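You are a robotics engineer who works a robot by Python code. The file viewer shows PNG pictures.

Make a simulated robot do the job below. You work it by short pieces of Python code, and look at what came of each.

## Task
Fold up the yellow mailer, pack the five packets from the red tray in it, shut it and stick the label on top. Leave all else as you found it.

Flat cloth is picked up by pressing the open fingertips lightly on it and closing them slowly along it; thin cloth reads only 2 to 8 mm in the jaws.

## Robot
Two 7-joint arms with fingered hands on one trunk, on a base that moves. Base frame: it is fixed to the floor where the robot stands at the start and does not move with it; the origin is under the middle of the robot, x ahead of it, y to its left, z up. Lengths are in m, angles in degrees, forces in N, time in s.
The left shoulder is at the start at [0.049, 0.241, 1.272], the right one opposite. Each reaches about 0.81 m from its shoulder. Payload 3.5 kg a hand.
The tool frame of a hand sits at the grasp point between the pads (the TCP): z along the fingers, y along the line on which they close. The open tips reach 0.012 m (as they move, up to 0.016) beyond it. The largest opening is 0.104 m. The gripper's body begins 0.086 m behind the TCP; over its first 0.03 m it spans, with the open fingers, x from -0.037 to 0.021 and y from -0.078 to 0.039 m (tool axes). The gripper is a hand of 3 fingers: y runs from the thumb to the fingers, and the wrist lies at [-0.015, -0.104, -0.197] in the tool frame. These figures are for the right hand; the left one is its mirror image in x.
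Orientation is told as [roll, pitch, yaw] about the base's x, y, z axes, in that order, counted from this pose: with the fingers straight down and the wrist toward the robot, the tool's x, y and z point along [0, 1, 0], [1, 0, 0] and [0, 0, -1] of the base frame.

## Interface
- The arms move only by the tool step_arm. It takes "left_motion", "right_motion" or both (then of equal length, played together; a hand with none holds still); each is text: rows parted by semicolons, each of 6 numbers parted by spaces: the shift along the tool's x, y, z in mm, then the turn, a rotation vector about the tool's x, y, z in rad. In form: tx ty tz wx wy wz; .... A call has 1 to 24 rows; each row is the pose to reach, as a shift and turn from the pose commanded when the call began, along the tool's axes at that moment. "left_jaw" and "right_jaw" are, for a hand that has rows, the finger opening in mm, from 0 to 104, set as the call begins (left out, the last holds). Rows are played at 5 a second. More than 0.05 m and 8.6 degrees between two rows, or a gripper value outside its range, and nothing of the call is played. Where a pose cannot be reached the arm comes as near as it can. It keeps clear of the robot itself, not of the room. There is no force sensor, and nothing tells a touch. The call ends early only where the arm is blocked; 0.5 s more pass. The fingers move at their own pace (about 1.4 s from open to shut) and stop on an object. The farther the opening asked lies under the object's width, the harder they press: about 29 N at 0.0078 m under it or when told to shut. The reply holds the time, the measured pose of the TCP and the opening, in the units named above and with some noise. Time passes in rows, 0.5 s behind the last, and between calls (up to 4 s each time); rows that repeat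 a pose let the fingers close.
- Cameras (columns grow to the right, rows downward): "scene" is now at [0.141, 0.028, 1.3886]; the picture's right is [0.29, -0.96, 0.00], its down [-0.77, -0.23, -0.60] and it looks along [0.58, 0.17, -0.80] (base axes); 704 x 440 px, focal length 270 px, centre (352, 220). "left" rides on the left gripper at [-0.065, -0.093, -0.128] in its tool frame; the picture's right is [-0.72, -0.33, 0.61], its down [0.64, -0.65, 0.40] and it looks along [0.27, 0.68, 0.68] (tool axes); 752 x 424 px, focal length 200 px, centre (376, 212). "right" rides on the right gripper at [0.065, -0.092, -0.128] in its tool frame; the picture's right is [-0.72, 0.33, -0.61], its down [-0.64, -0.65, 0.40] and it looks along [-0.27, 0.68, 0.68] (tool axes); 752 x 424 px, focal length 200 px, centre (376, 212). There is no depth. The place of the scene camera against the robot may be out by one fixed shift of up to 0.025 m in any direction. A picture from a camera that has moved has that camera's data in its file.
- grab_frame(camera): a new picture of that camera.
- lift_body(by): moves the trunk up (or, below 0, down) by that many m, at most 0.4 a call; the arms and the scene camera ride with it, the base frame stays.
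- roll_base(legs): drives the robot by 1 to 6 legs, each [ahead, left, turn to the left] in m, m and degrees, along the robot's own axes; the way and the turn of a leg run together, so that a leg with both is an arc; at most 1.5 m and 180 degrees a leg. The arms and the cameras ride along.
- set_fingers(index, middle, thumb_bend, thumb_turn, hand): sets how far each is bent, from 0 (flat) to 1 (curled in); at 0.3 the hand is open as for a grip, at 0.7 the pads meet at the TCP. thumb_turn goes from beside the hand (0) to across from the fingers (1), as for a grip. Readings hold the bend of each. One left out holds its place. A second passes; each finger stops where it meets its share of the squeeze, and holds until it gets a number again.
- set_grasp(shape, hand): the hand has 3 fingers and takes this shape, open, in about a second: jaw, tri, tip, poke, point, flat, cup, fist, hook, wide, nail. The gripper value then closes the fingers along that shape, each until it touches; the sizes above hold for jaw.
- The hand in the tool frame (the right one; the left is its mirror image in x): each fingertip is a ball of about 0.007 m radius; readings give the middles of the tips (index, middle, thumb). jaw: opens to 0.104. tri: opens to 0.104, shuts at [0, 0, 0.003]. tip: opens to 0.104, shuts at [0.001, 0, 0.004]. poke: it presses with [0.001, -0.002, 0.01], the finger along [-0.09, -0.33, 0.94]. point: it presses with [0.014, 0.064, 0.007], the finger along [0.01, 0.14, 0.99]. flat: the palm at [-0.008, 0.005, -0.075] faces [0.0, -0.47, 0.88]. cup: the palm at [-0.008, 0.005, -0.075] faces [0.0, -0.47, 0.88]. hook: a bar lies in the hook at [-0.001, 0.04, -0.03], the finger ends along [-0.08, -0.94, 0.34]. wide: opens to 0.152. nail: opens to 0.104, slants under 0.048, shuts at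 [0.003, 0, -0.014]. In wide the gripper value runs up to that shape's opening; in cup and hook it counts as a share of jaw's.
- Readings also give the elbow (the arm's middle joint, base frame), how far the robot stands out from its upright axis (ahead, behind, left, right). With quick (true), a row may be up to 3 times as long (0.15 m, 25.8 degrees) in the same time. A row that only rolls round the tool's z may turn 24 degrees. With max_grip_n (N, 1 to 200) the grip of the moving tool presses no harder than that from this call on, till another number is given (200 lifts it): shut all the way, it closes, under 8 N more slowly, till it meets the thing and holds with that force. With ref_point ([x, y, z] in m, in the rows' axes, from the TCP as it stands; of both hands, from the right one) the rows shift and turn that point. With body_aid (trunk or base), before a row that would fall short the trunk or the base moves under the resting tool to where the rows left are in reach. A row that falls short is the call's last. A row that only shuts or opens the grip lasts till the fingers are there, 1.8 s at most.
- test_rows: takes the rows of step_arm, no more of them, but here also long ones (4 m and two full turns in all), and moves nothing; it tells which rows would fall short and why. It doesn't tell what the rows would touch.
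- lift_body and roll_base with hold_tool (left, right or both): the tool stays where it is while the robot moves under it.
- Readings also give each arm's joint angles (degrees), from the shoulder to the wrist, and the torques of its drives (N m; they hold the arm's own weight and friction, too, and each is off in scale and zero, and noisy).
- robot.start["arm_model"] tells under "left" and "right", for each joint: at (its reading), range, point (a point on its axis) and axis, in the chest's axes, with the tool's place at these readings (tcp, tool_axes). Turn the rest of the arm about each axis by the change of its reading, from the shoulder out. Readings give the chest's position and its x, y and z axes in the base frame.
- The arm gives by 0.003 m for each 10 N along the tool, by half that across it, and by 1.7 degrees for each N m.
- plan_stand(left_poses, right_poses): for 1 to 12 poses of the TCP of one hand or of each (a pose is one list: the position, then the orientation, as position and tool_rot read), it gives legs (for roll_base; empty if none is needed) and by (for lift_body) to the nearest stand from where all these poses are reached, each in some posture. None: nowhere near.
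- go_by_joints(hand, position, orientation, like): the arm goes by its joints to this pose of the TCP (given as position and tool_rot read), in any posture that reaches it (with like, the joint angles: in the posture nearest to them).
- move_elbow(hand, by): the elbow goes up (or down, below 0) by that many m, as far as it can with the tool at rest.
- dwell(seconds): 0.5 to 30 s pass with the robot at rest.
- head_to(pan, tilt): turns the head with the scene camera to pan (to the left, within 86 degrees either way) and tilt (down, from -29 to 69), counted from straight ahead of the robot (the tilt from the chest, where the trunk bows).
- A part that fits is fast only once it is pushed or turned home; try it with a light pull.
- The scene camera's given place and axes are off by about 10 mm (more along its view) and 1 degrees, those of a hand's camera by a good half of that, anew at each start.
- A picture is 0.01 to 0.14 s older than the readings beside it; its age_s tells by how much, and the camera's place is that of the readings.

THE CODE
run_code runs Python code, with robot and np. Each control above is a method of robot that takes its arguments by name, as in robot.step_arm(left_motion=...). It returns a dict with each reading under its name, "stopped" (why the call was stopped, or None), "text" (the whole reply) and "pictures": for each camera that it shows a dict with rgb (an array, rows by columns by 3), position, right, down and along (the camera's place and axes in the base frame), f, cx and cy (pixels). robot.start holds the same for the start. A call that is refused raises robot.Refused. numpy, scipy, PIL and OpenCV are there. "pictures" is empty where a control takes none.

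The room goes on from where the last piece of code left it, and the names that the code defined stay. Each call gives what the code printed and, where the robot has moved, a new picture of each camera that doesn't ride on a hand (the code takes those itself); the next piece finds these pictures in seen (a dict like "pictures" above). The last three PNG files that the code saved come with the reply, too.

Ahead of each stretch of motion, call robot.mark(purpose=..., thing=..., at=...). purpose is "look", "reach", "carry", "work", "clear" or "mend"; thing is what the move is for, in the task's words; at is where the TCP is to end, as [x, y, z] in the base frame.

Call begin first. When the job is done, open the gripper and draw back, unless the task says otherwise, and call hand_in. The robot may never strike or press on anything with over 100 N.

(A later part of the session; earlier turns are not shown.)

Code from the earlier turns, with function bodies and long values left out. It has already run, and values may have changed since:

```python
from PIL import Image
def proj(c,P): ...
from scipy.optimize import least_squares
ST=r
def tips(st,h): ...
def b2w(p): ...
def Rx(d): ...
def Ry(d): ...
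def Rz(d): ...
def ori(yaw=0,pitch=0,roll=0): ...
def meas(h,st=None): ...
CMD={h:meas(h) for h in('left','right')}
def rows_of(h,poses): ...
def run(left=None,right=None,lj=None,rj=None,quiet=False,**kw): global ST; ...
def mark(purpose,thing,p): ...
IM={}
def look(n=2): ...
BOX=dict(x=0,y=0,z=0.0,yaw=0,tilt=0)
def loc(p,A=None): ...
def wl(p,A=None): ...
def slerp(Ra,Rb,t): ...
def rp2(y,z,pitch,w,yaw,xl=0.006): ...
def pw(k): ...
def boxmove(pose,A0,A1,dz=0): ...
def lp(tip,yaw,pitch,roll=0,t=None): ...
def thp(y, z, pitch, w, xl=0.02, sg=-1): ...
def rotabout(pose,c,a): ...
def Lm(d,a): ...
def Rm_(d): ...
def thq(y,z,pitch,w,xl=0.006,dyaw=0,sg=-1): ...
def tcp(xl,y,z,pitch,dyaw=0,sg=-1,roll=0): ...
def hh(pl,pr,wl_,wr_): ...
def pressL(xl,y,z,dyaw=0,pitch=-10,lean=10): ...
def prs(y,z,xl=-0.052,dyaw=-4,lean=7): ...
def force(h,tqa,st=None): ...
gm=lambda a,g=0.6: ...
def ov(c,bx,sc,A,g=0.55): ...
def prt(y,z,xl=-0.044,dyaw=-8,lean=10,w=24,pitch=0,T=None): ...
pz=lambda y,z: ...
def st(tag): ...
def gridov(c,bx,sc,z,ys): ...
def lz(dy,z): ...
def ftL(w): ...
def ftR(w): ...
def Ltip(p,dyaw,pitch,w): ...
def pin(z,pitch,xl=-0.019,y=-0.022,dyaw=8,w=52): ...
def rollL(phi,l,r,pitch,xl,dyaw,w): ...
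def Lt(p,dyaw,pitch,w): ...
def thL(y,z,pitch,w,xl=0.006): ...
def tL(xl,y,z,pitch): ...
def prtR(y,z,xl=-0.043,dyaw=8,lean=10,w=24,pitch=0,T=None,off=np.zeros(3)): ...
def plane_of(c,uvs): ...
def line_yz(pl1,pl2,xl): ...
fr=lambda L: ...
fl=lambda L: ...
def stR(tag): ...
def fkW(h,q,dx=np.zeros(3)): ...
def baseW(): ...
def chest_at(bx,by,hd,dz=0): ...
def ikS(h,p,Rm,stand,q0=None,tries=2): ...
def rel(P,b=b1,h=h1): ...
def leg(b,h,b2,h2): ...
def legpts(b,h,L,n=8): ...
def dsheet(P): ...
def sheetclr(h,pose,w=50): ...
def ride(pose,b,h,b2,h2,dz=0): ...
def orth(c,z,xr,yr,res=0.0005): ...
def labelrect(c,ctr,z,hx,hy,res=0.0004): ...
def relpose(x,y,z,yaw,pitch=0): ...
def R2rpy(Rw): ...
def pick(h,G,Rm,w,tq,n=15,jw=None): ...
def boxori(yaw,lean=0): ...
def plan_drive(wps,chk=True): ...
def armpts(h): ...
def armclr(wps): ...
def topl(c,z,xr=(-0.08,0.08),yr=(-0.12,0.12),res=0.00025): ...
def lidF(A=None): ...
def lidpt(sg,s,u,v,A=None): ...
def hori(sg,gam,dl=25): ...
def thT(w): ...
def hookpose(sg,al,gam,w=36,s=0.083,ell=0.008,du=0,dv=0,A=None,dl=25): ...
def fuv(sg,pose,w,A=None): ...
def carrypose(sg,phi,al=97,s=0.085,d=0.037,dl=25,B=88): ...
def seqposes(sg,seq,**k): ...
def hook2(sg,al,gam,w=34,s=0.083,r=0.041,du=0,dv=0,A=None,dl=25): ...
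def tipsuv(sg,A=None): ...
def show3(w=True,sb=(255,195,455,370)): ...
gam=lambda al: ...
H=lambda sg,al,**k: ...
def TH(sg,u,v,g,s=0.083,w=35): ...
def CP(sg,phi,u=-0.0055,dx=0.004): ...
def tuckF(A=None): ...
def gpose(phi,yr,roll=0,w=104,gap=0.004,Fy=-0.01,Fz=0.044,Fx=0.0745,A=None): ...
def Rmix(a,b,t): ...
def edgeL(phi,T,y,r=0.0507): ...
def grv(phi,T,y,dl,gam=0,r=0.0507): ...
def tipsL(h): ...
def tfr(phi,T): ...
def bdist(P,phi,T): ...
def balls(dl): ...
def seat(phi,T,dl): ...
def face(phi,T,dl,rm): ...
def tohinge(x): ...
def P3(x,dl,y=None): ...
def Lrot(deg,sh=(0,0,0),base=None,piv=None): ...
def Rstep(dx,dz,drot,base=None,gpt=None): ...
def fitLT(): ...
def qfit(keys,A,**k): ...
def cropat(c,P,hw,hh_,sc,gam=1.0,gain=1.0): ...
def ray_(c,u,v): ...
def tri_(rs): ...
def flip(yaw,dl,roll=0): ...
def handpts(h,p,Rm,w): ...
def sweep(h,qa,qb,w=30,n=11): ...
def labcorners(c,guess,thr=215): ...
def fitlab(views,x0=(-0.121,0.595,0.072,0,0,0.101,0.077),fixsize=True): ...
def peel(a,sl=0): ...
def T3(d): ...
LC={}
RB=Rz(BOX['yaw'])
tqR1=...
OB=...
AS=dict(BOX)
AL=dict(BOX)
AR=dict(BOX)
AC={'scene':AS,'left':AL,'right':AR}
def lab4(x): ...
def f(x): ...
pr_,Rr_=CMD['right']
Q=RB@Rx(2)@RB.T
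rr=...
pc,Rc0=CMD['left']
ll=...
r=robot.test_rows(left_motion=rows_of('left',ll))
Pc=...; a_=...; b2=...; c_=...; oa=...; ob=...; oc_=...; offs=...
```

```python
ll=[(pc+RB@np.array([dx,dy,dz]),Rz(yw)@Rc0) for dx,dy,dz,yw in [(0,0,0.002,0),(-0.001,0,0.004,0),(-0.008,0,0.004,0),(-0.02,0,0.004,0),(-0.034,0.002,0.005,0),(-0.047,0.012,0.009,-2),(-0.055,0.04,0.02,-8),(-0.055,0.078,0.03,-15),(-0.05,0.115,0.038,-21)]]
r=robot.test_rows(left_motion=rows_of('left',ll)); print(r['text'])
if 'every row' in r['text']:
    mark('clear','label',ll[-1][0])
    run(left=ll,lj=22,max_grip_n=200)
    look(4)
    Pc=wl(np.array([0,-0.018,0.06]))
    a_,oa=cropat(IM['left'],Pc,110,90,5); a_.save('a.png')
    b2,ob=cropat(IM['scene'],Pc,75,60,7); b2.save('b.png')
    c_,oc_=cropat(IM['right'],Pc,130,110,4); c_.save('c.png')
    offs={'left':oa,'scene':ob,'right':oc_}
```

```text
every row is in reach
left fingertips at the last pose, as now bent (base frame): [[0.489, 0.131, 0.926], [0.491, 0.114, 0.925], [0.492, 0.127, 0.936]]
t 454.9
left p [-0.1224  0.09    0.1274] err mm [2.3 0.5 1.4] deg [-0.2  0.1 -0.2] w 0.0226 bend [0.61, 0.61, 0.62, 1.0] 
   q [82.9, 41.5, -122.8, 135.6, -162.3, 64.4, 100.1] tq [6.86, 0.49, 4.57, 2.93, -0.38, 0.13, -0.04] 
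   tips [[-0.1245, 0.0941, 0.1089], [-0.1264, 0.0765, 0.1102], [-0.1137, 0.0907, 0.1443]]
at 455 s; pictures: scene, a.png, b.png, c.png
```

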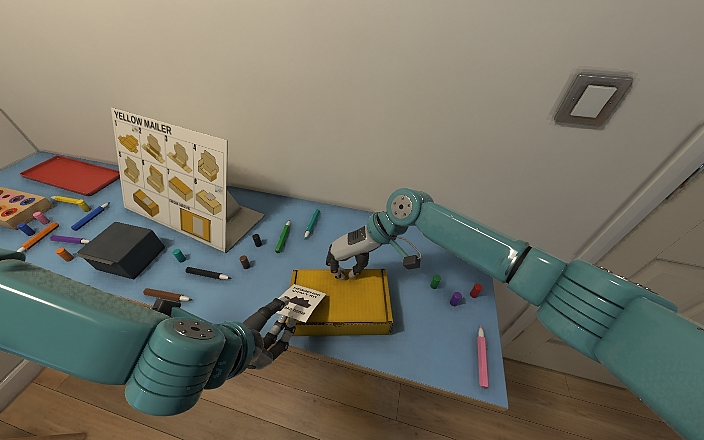

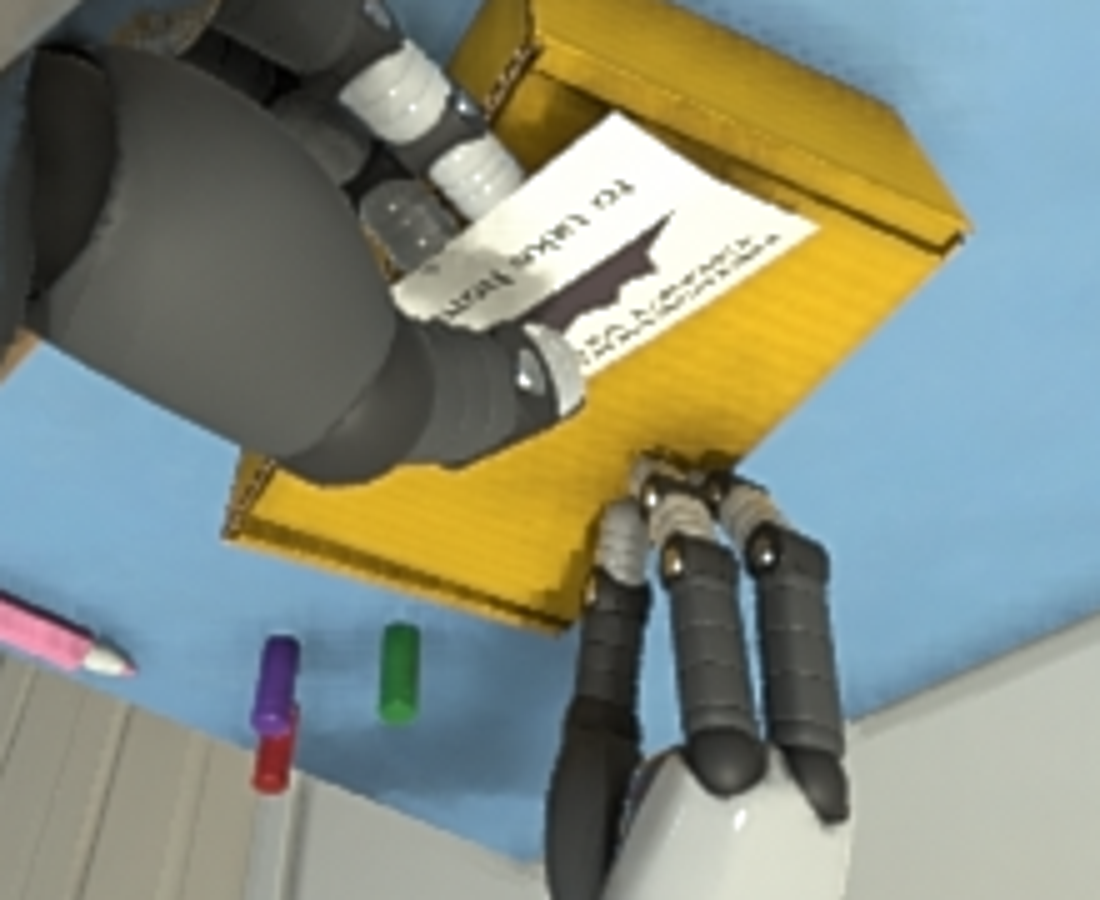

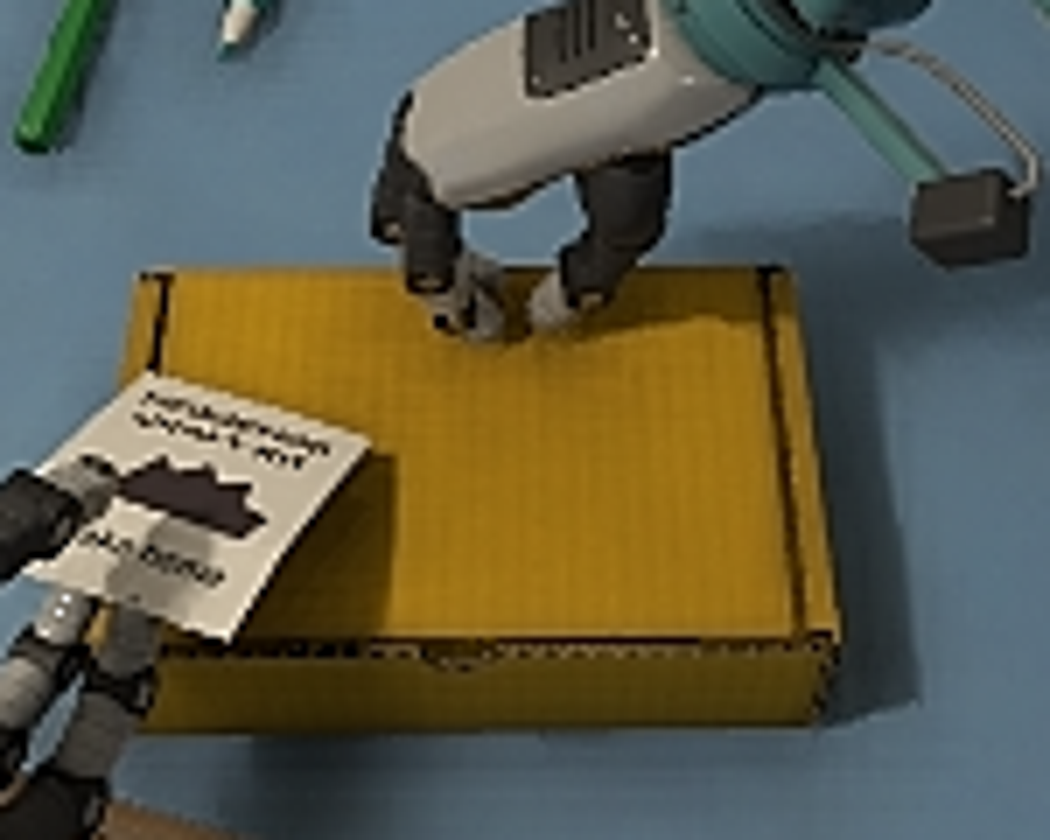

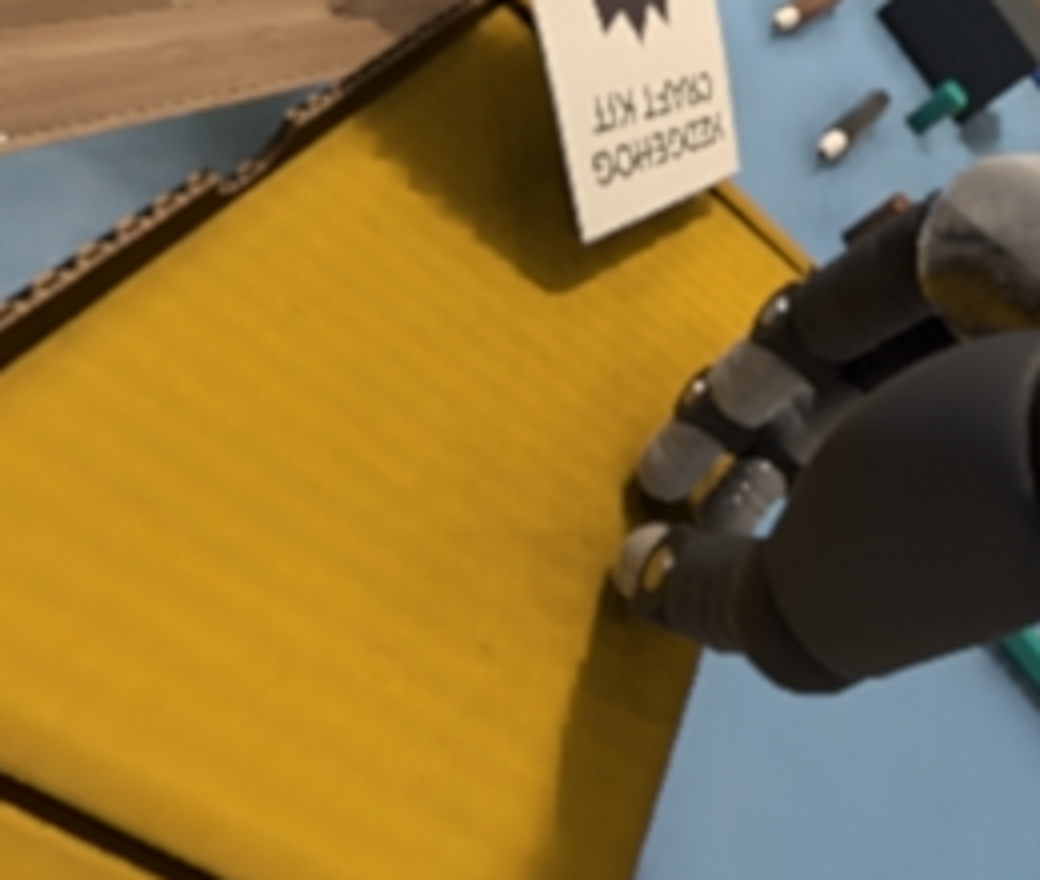

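```python
look(6)
print(ST['left_fingertips'],np.round(tipsL('left'),4),np.round(tipsL('right'),4),force('right',tqR1))
qfit(['x','y','yaw'],BOX); print({k:round(float(BOX[k]),4) for k in ['x','y','yaw','lid']})
Pf=b2w(np.mean(tips(ST,'left')[:2],axis=0))+np.array([0.03,0,0])
a_,oa=cropat(IM['left'],Pf,60,50,9); a_.save('a.png')
b2,ob=cropat(IM['scene'],Pf,40,35,13); b2.save('b.png')
c_,oc_=cropat(IM['right'],Pf,70,70,7); c_.save('c.png')
offs={'left':oa,'scene':ob,'right':oc_}; print(offs)
```

```text
[[-0.0061, 0.0176, 0.004], [0.0116, 0.0185, 0.004], [0.0005, -0.0189, 0.0021]] [[-0.0789  0.1006  0.1089]
 [-0.0856  0.0842  0.1102]
 [-0.0695  0.0943  0.1443]] [[ 0.0301 -0.007   0.0675]
 [ 0.0463 -0.007   0.0668]
 [ 0.0339 -0.0273  0.0676]] [  3.6   0.9 -10.4]
{'x': -0.0302, 'y': 0.018, 'yaw': 14.945, 'lid': 93.5}
{'left': (338, 203, 9), 'scene': (255, 270, 13), 'right': (286, 31, 7)}
at 455 s; pictures: a.png, b.png, c.png
```

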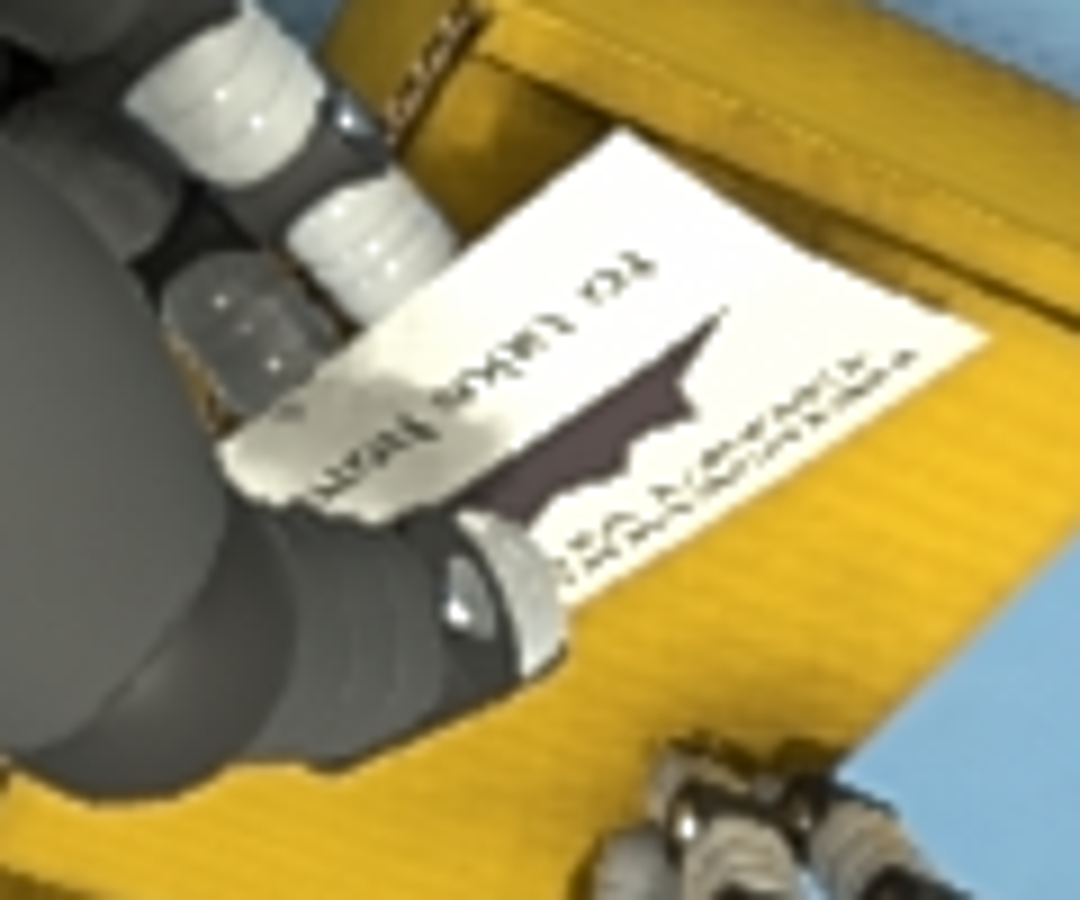

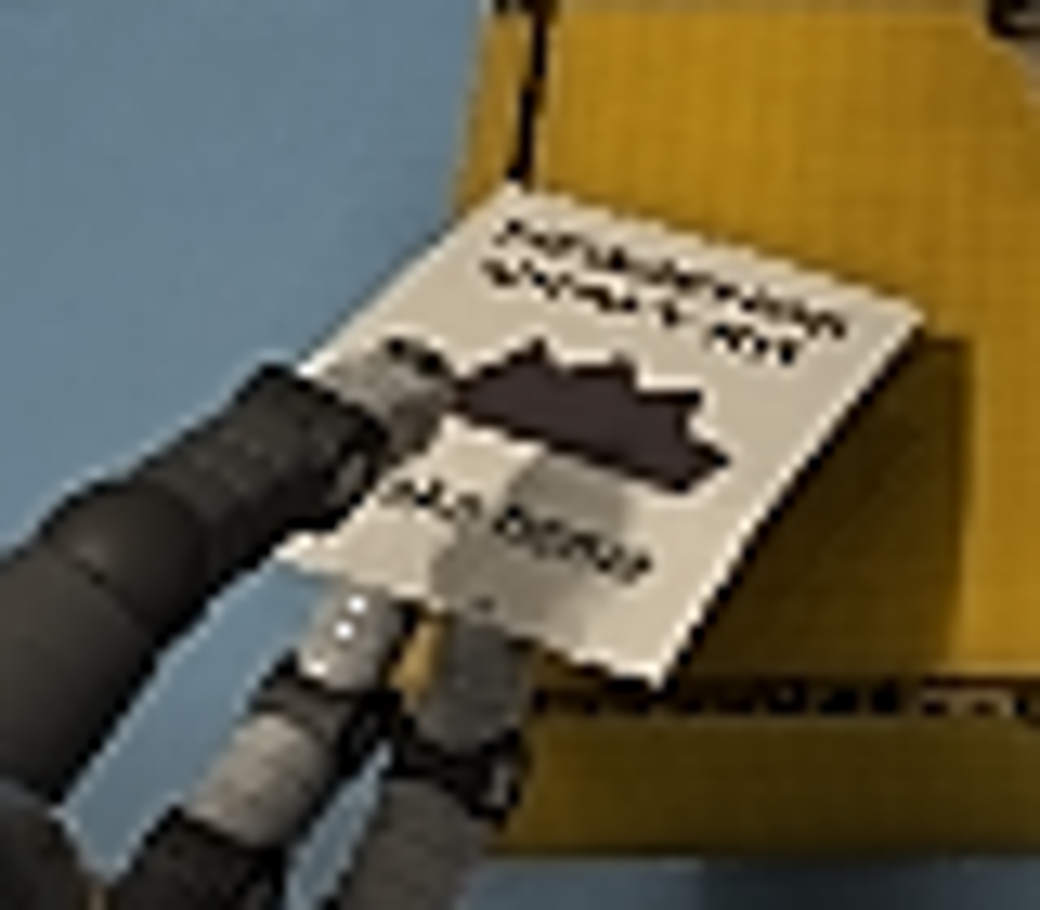

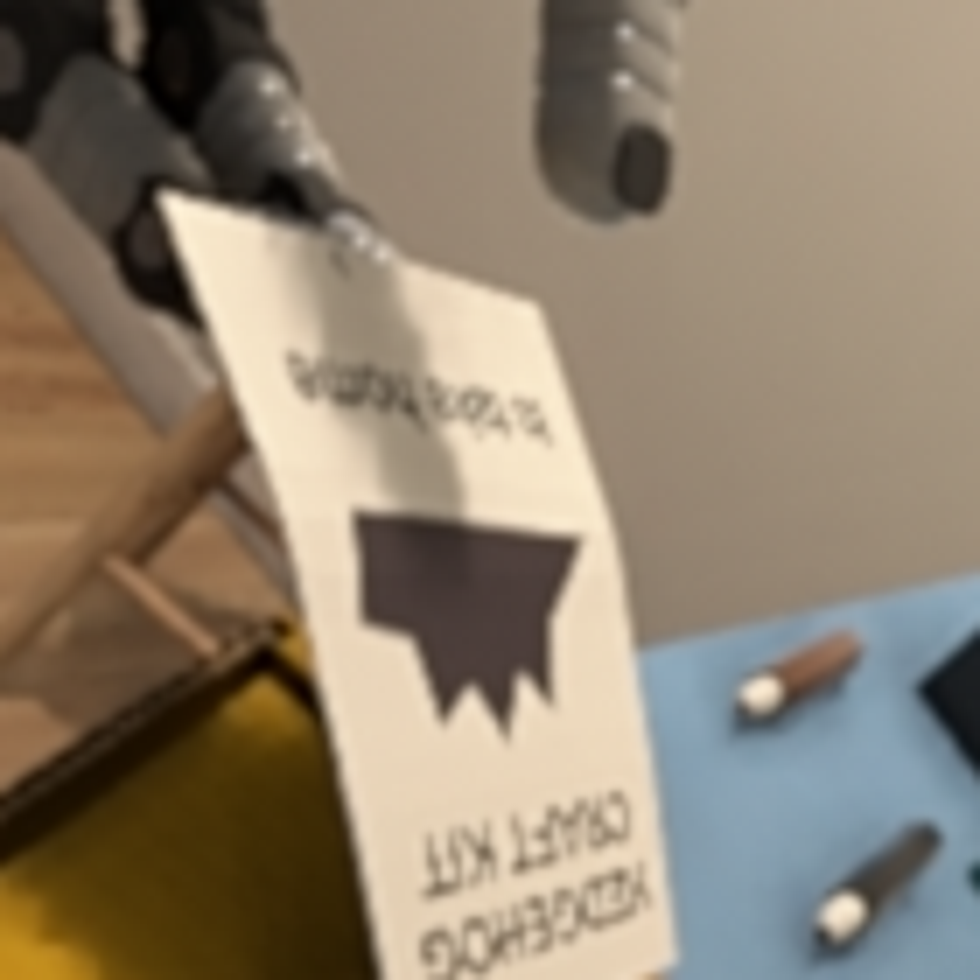

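```python
RB=Rz(BOX['yaw'])
print('right err',np.round(RB.T@(meas('right')[0]-CMD['right'][0]),4),ST['right_fingertips'])
_,o_r=cropat(IM['right'],Pc,130,110,4)
def cv_(u,v): return ((o_r[0]+u/4-oc_[0])*7,(o_r[1]+v/4-oc_[1])*7)
OB={'FL':{'left':(620,125),'scene':(268,550),'right':(540,303)},'FR':{'scene':(655,690),'right':(157,190)},'BL':{'left':(992,340),'scene':(512,180),'right':cv_(738,172)},'BR':{'scene':(925,315),'right':cv_(585,243)},
    'dot':{'left':(293,410),'scene':(483,603),'right':(340,262)}}
for k,d in OB.items():
    X,res=T3(d); LC[k]=X; print(k,np.round(X,4),res, np.round(T3({c:v for c,v in d.items() if c!='scene'})[0],4) if len(d)==3 else '')
for a,b in [('FR','FL'),('BR','BL'),('FR','BR'),('FL','BL')]:
    d=LC[b]-LC[a]; print(a,b,round(np.linalg.norm(d),4),np.round(d/np.linalg.norm(d),3))
im=Image.fromarray(np.asarray(IM['right']['rgb']).astype(np.uint8)); im.resize((1504,848),Image.BICUBIC).save('a.png')
b2,_=cropat(IM['right'],wl(LC['dot']),22,22,22,0.8); b2.save('b.png')
c_,_=cropat(IM['left'],wl(LC['dot']),22,22,22,1.3); c_.save('c.png')
```

```text
right err [-0.0007  0.0023  0.0067] [[0.0057, 0.0107, 0.0033], [-0.0105, 0.0112, 0.004], [0.0012, -0.0094, 0.0021]]
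FL [-0.062   0.1217  0.1143] [4.1, 4.3, 2.9] [-0.0636  0.1267  0.1154]
FR [-0.086   0.0584  0.1169] [2.7, 2.7] 
BL [0.0208 0.0979 0.071 ] [2.6, 4.8, 2.3] [0.0193 0.0963 0.0697]
BR [-0.0027  0.0288  0.0702] [2.7, 2.7] 
dot [-0.0751  0.0826  0.1175] [2.6, 4.4, 2.5] [-0.0763  0.0803  0.1159]
FR FL 0.0678 [ 0.354  0.934 -0.039]
BR BL 0.073 [0.322 0.947 0.011]
FR BR 0.1 [ 0.833 -0.296 -0.467]
FL BL 0.0965 [ 0.859 -0.247 -0.449]
at 455 s; pictures: a.png, b.png, c.png
```

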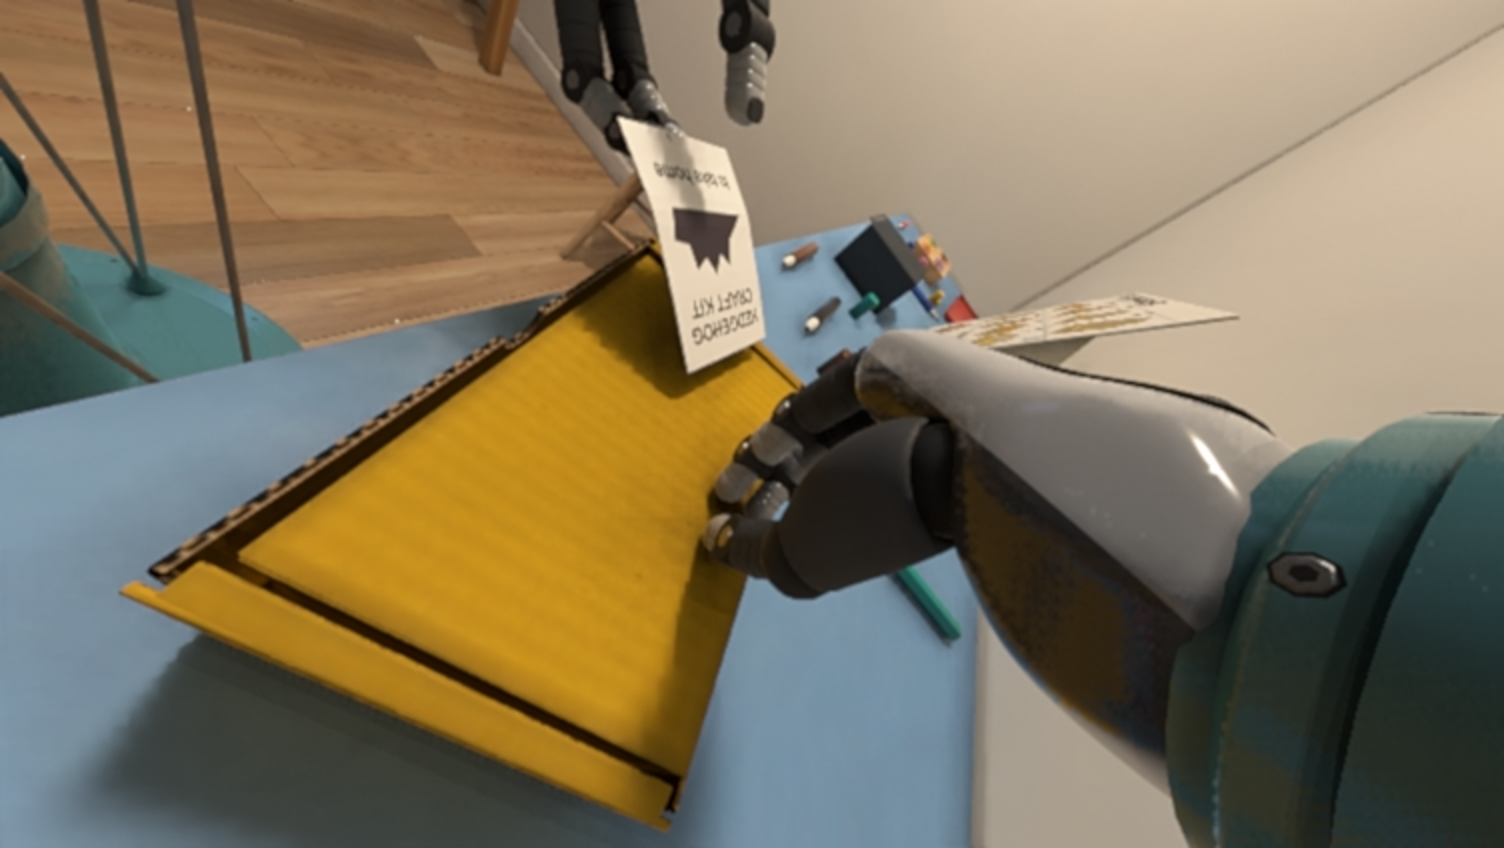

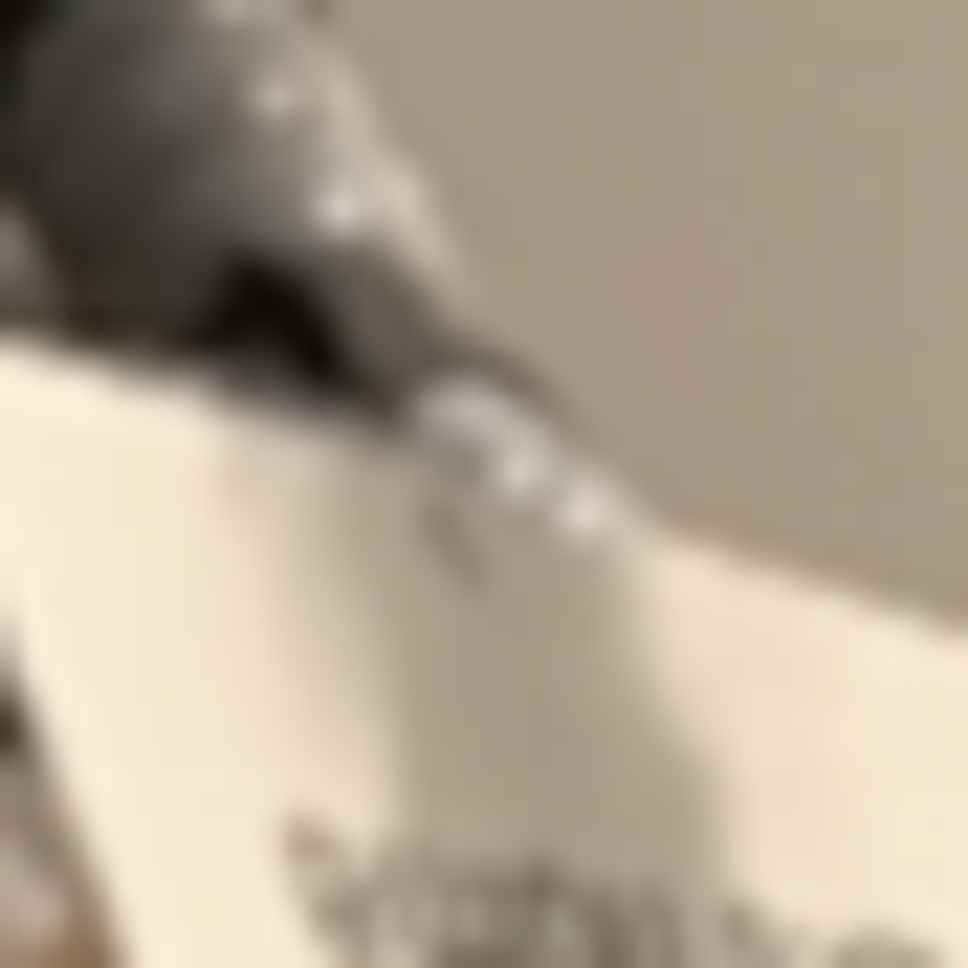

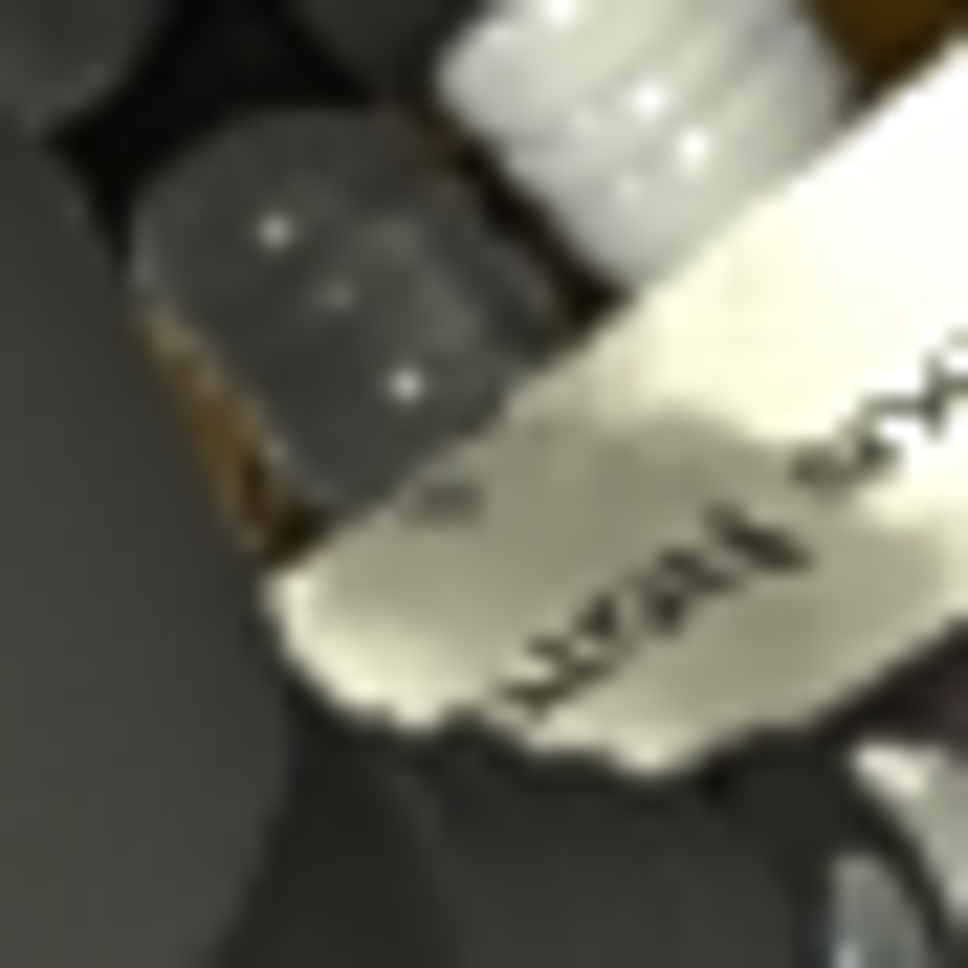

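```python
def camboxes():
    out={}
    for c in ['scene','left','right']:
        A=dict(BOX); qfit(['x','y','yaw'],A,cams=(c,),span=0.5); out[c]=A
    print({c:[round(float(A[k]),4) for k in ['x','y','yaw']] for c,A in out.items()}); return out
AC=camboxes()
def fit4(OB,x0):
    def f(x):
        C_,w=lab4(x); r=[]
        for k,d in OB.items():
            if k not in C_: continue
            for c,(u,v) in d.items():
                uv=np.array(proj(IM[c],wl(C_[k],AC[c]))).ravel()[:2]
                r+=list((uv-np.array([offs[c][0]+u/offs[c][2]-0.5,offs[c][1]+v/offs[c][2]-0.5]))*(1.5 if c=='scene' else 1))
        r.append(((np.array(x[3:6])-x[:3])@w)*2e3); r.append((np.linalg.norm(np.array(x[3:6])-x[:3])-0.100)*500)
        return r
    r=least_squares(f,x0,x_scale=[1e-3]*6+[1,1]); print(np.round(r.x,4),np.round(np.abs(r.fun).max(),1)); return r.x
xA=fit4(OB,[-0.075,0.09,0.116,0.008,0.062,0.07,-19,0])
tl_=tipsL('left'); print(np.round(tl_,4), np.round(tipsL('right'),4))
```

```text
{'scene': [-0.0262, 0.019, 14.945], 'left': [-0.0302, 0.018, 15.12], 'right': [-0.0302, 0.017, 15.12]}
[ -0.0749   0.0906   0.1158   0.0075   0.062    0.0711 -18.4984  -1.7294] 7.4
[[-0.0715  0.0979  0.1089]
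 [-0.0778  0.0813  0.1102]
 [-0.0619  0.0918  0.1443]] [[ 0.0398 -0.0074  0.0675]
 [ 0.056  -0.0071  0.0668]
 [ 0.044  -0.0276  0.0676]]
at 455 s; pictures: none, as the robot has not moved
```

```python
RB=Rz(BOX['yaw'])
pm,Rm0=meas('left'); pc,Rc0=CMD['left']; pr_,Rr_=CMD['right']
Q=RB@Rx(1.5)@Rz(18.5)@RB.T
RPl=Q@Rc0
far_rel=Q@(wl(xA[3:6])-pm)
pPl=wl(np.array([0.053,-0.0184,0.0594+0.007]))-far_rel
print(np.round(loc(pPl),4),np.round(RB.T@RPl[:,2],3))
ts=[0.03,0.14,0.36,0.6,0.8,0.93,1.0]
ll=[(pc+(pPl-pc)*t+np.array([0,0,0.008*np.sin(np.pi*t)]),Rmix(Rc0,RPl,t)) for t in ts]
RWp=ori(BOX['yaw']+89,-1)
pTk=wl(np.array([0.038,-0.0184,0.10]))
rr=[(pr_+np.array([0,0,0.014]),Rr_),(pr_+np.array([0,0,0.032]),Rmix(Rr_,RWp,0.3))]
rr+=[(rr[-1][0]+(pTk-rr[-1][0])*t+np.array([0,0,0.004*np.sin(np.pi*t)]),Rmix(Rr_,RWp,0.3+0.7*t)) for t in (0.2,0.4,0.6,0.8,1.0)]
print([hh(a,b,22,30)[0] for a,b in zip(ll,rr)])
r=robot.test_rows(right_motion=rows_of('right',rr),left_motion=rows_of('left',ll)); print(r['text'])
if 'every row' in r['text']:
    mark('mend','label',pPl)
    run(left=ll,right=rr,rj=28)
    look(4)
    Pc=wl(np.array([0,-0.018,0.075]))
    a_,oa=cropat(IM['left'],Pc,110,90,5); a_.save('a.png')
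    b2,ob=cropat(IM['scene'],Pc,75,60,7); b2.save('b.png')
    c_,oc_=cropat(IM['right'],Pc,130,110,4); c_.save('c.png')
    offs={'left':oa,'scene':ob,'right':oc_}
    print(np.round(tipsL('left'),4),np.round(tipsL('right'),4))
    tqR1=np.array(ST['right_joint torques']); tqL1=np.array(ST['left_joint torques'])
```

```text
[-0.0309 -0.0149  0.1228] [ 0.935 -0.05  -0.35 ]
[113.7, 102.5, 80.0, 58.9, 45.8, 40.5, 38.8]
every row is in reach
left fingertips at the last pose, as now bent (base frame): [[0.576, 0.059, 0.908], [0.585, 0.044, 0.909], [0.588, 0.063, 0.944]]
right fingertips at the last pose, as now bent (base frame): [[0.63, 0.097, 0.898], [0.644, 0.106, 0.899], [0.646, 0.081, 0.899]]
t 457.0
left p [-0.0562 -0.0049  0.1235] err mm [ 0.  -0.5  0.7] deg [-0.4  0.4  0.2] w 0.0218 bend [0.61, 0.6, 0.62, 1.0] 
   q [75.7, 11.6, -108.1, 112.7, -148.3, 84.0, 112.9] tq [7.73, -0.9, 6.76, 1.82, -0.37, 0.17, 0.02] 
   tips [[-0.0598, -0.0012, 0.1052], [-0.0559, -0.0185, 0.106], [-0.0472, -0.0011, 0.1395]]
right p [0.0119 0.0096 0.1007] err mm [ 0.7 -0.4  0.7] deg [ 0.5 -0.2  0. ] w 0.0308 bend [0.59, 0.59, 0.58, 1.0] 
   q [61.8, 16.2, -68.9, 70.7, 84.4, -60.7, -48.3] tq [14.02, -0.67, 4.26, 3.99, 0.38, 0.54, 0.1] 
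   tips [[0.0005, 0.0285, 0.0972], [0.0183, 0.0321, 0.0979], [0.0177, -0.0121, 0.0977]]
[[-0.0336 -0.0109  0.1052]
 [-0.0342 -0.0286  0.106 ]
 [-0.0214 -0.0141  0.1395]] [[ 0.0324  0.0022  0.0972]
 [ 0.0505  0.0011  0.0979]
 [ 0.0386 -0.0414  0.0977]]
at 457 s; pictures: scene, a.png, b.png, c.png
```

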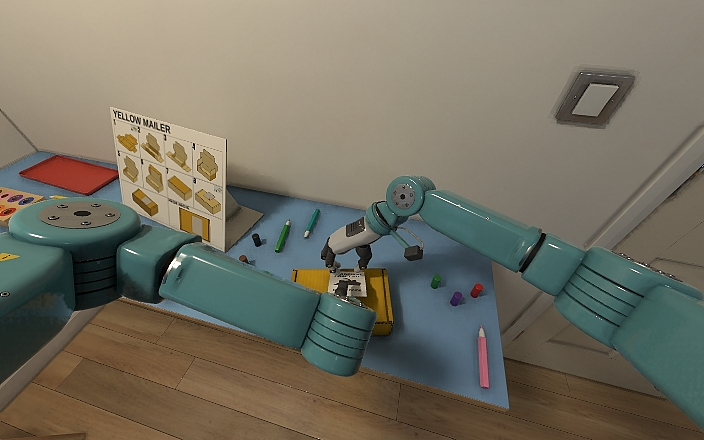

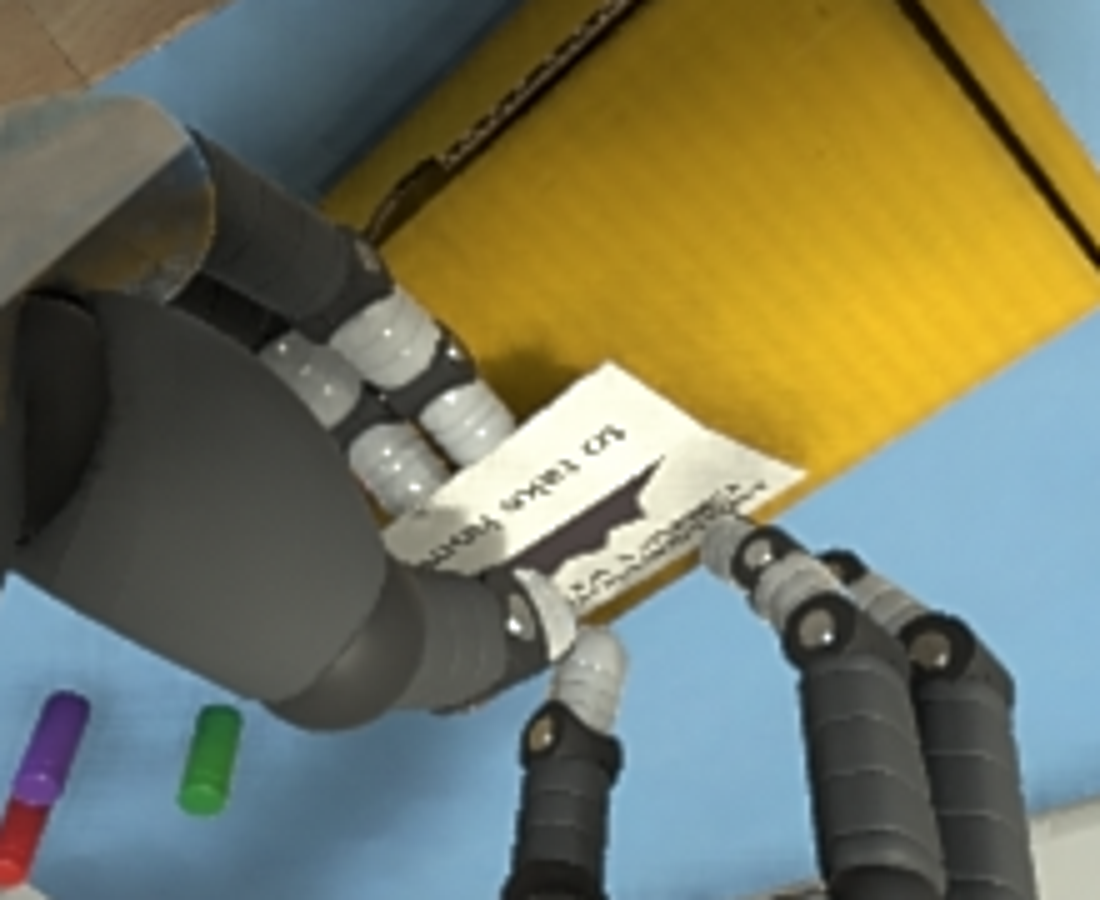

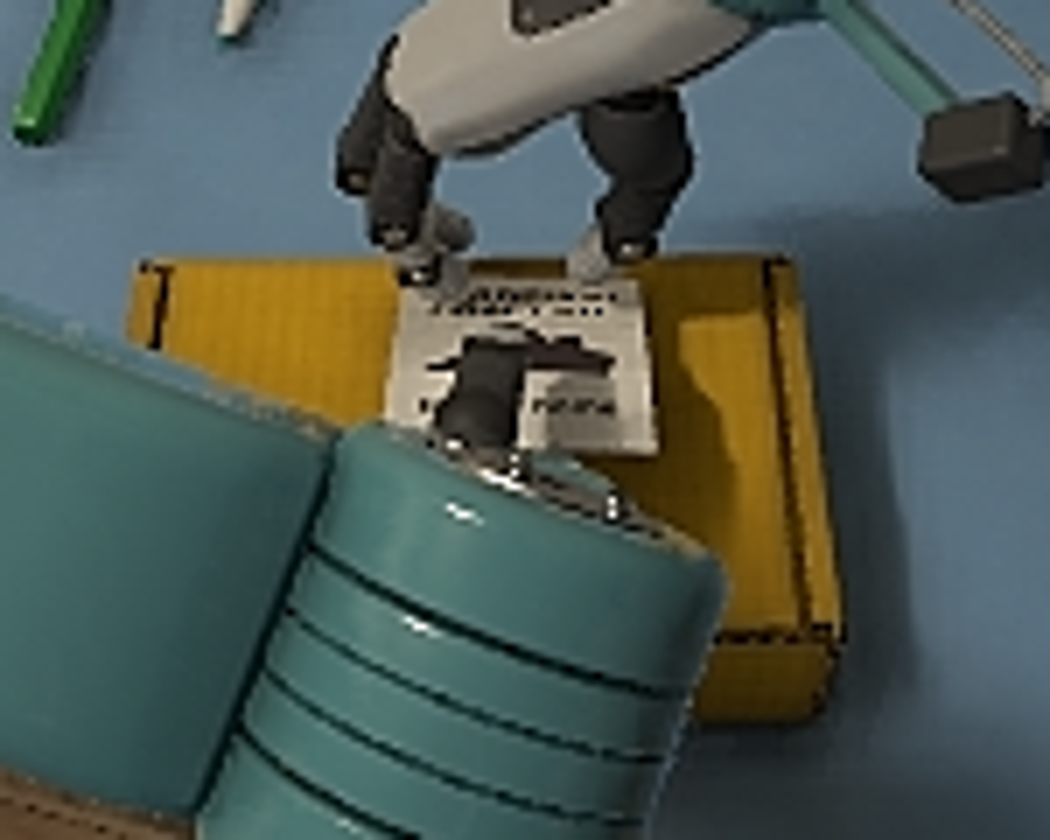

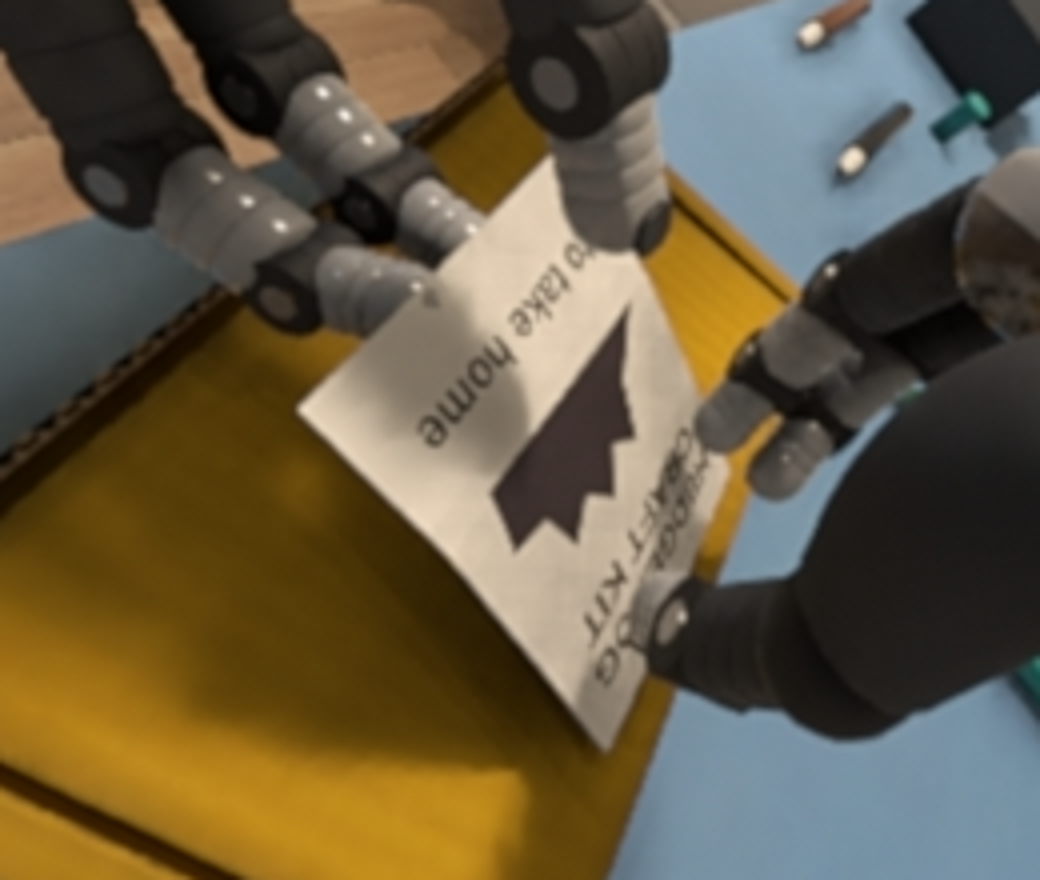

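```python
AC=camboxes()
OB={'FL':{'left':(608,362),'right':(555,153)},'FR':{'right':(296,408),'scene':(657,455)},'BL':{'left':(808,472),'scene':(402,280)},'BR':{'right':(607,752),'scene':(640,278)}}
xB=fit4(OB,[-0.034,-0.018,0.109,0.054,-0.018,0.066,0,0])
# finger joints and hinge points from the right camera
def onY(c,u,v,yy):
    o,dd=ray_(IM[c],offs[c][0]+u/offs[c][2]-0.5,offs[c][1]+v/offs[c][2]-0.5); ol=loc(o,AC[c]); dl_=Rz(AC[c]['yaw']).T@dd; return ol+dl_*(yy-ol[1])/dl_[1]
yR=xB[1]-0.0385
for nm_,(u,v),yy in [('FR',(296,408),yR),('k1',(432,540),yR),('k2',(520,655),yR),('BR',(607,752),yR),('PIP',(103,187),-0.04),('DIP',(278,298),-0.038),('dot',(428,298),-0.0286)]:
    print(nm_,np.round(onY('right',u,v,yy),4))
```

```text
{'scene': [-0.0252, 0.018, 14.42], 'left': [-0.0282, 0.017, 15.295], 'right': [-0.0312, 0.0165, 15.295]}
[-0.0338 -0.0164  0.11    0.0522 -0.0171  0.0653 -0.4854 -0.4085] 2.7
FR [-0.0344 -0.0549  0.112 ]
k1 [-0.0082 -0.0549  0.1014]
k2 [ 0.0191 -0.0549  0.0821]
BR [ 0.0513 -0.0549  0.0639]
PIP [-0.0733 -0.04    0.1019]
DIP [-0.0476 -0.038   0.102 ]
dot [-0.0316 -0.0286  0.1121]
at 457 s; pictures: none, as the robot has not moved
```

```python
pc,Rc0=CMD['left']; pr_,Rr_=CMD['right']
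BT=np.array(ST['left_fingertips'][1])
ball0=tipsL('left')[1]; offL_=pc-meas('left')[0]
def Lball(x,z,dp=0,y=None,base=None):
    Rm=RB@Ry(dp)@RB.T@Rc0
    return (wl(np.array([x,ball0[1] if y is None else y,z]))-Rm@BT,Rm)
print(np.round(Lball(ball0[0],ball0[2])[0]-pc,4))
zc=-0.002   # the arm stops about 2 mm short on the way down
ll=[Lball(x,z+zc) for x,z in [(-0.0342,0.103),(-0.0345,0.099),(-0.037,0.094),(-0.039,0.089),(-0.040,0.085),(-0.0402,0.083),(-0.0402,0.083)]]
rr=[(pr_+RB@np.array([dx,0,z-0.10]),Rr_) for dx,z in [(-0.001,0.098),(-0.003,0.093),(-0.004,0.086),(-0.004,0.078),(-0.004,0.071),(-0.004,0.065),(-0.004,0.0595)]]
mark('mend','label',rr[-1][0])
run(left=ll,right=rr)
print(force('right',tqR1),force('left',tqL1),np.round(tipsL('right'),4),np.round(tipsL('left'),4))
def views(P=None):
    global oa,ob,oc_,offs
    look(4); P=wl(np.array([0,-0.018,0.07])) if P is None else P
    a_,oa=cropat(IM['left'],P,110,90,5); a_.save('a.png')
    b2,ob=cropat(IM['scene'],P,75,60,7); b2.save('b.png')
    c_,oc_=cropat(IM['right'],P,130,110,4); c_.save('c.png')
    offs={'left':oa,'scene':ob,'right':oc_}
views()
```

```text
[-0.0001 -0.0006  0.0008]
t 459.0
left p [-0.0612 -0.0077  0.0993] err mm [ 0.9 -1.2  0.7] deg [-0.3  0.3 -0. ] w 0.0218 bend [0.61, 0.61, 0.62, 1.0] 
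   q [73.3, 10.7, -110.8, 109.9, -151.3, 82.0, 114.3] tq [8.17, -1.64, 6.94, 2.7, -0.57, -0.07, -0.07] 
   tips [[-0.0648, -0.004, 0.0809], [-0.0609, -0.0213, 0.0817], [-0.0522, -0.004, 0.1154]]
right p [0.0085 0.0076 0.0679] err mm [ 1.1 -1.3  8.4] deg [-0.3 -0.6 -0.1] w 0.027 bend [0.69, 0.65, 0.6, 1.0] 
   q [59.2, 14.4, -69.5, 66.3, 83.2, -58.4, -51.8] tq [7.73, -0.57, 0.28, 1.29, -0.31, -0.37, 0.05] 
   tips [[0.0005, 0.0181, 0.0673], [0.0155, 0.0257, 0.0661], [0.0104, -0.0058, 0.068]]
[ -0.6   2.7 -14.4] [-1.5 -0.8  2.3] [[ 0.0297 -0.0079  0.0673]
 [ 0.0461 -0.0044  0.0661]
 [ 0.0331 -0.0334  0.068 ]] [[-0.0391 -0.0124  0.0809]
 [-0.0398 -0.0301  0.0817]
 [-0.027  -0.0156  0.1154]]
at 459 s; pictures: scene, a.png, b.png, c.png
```

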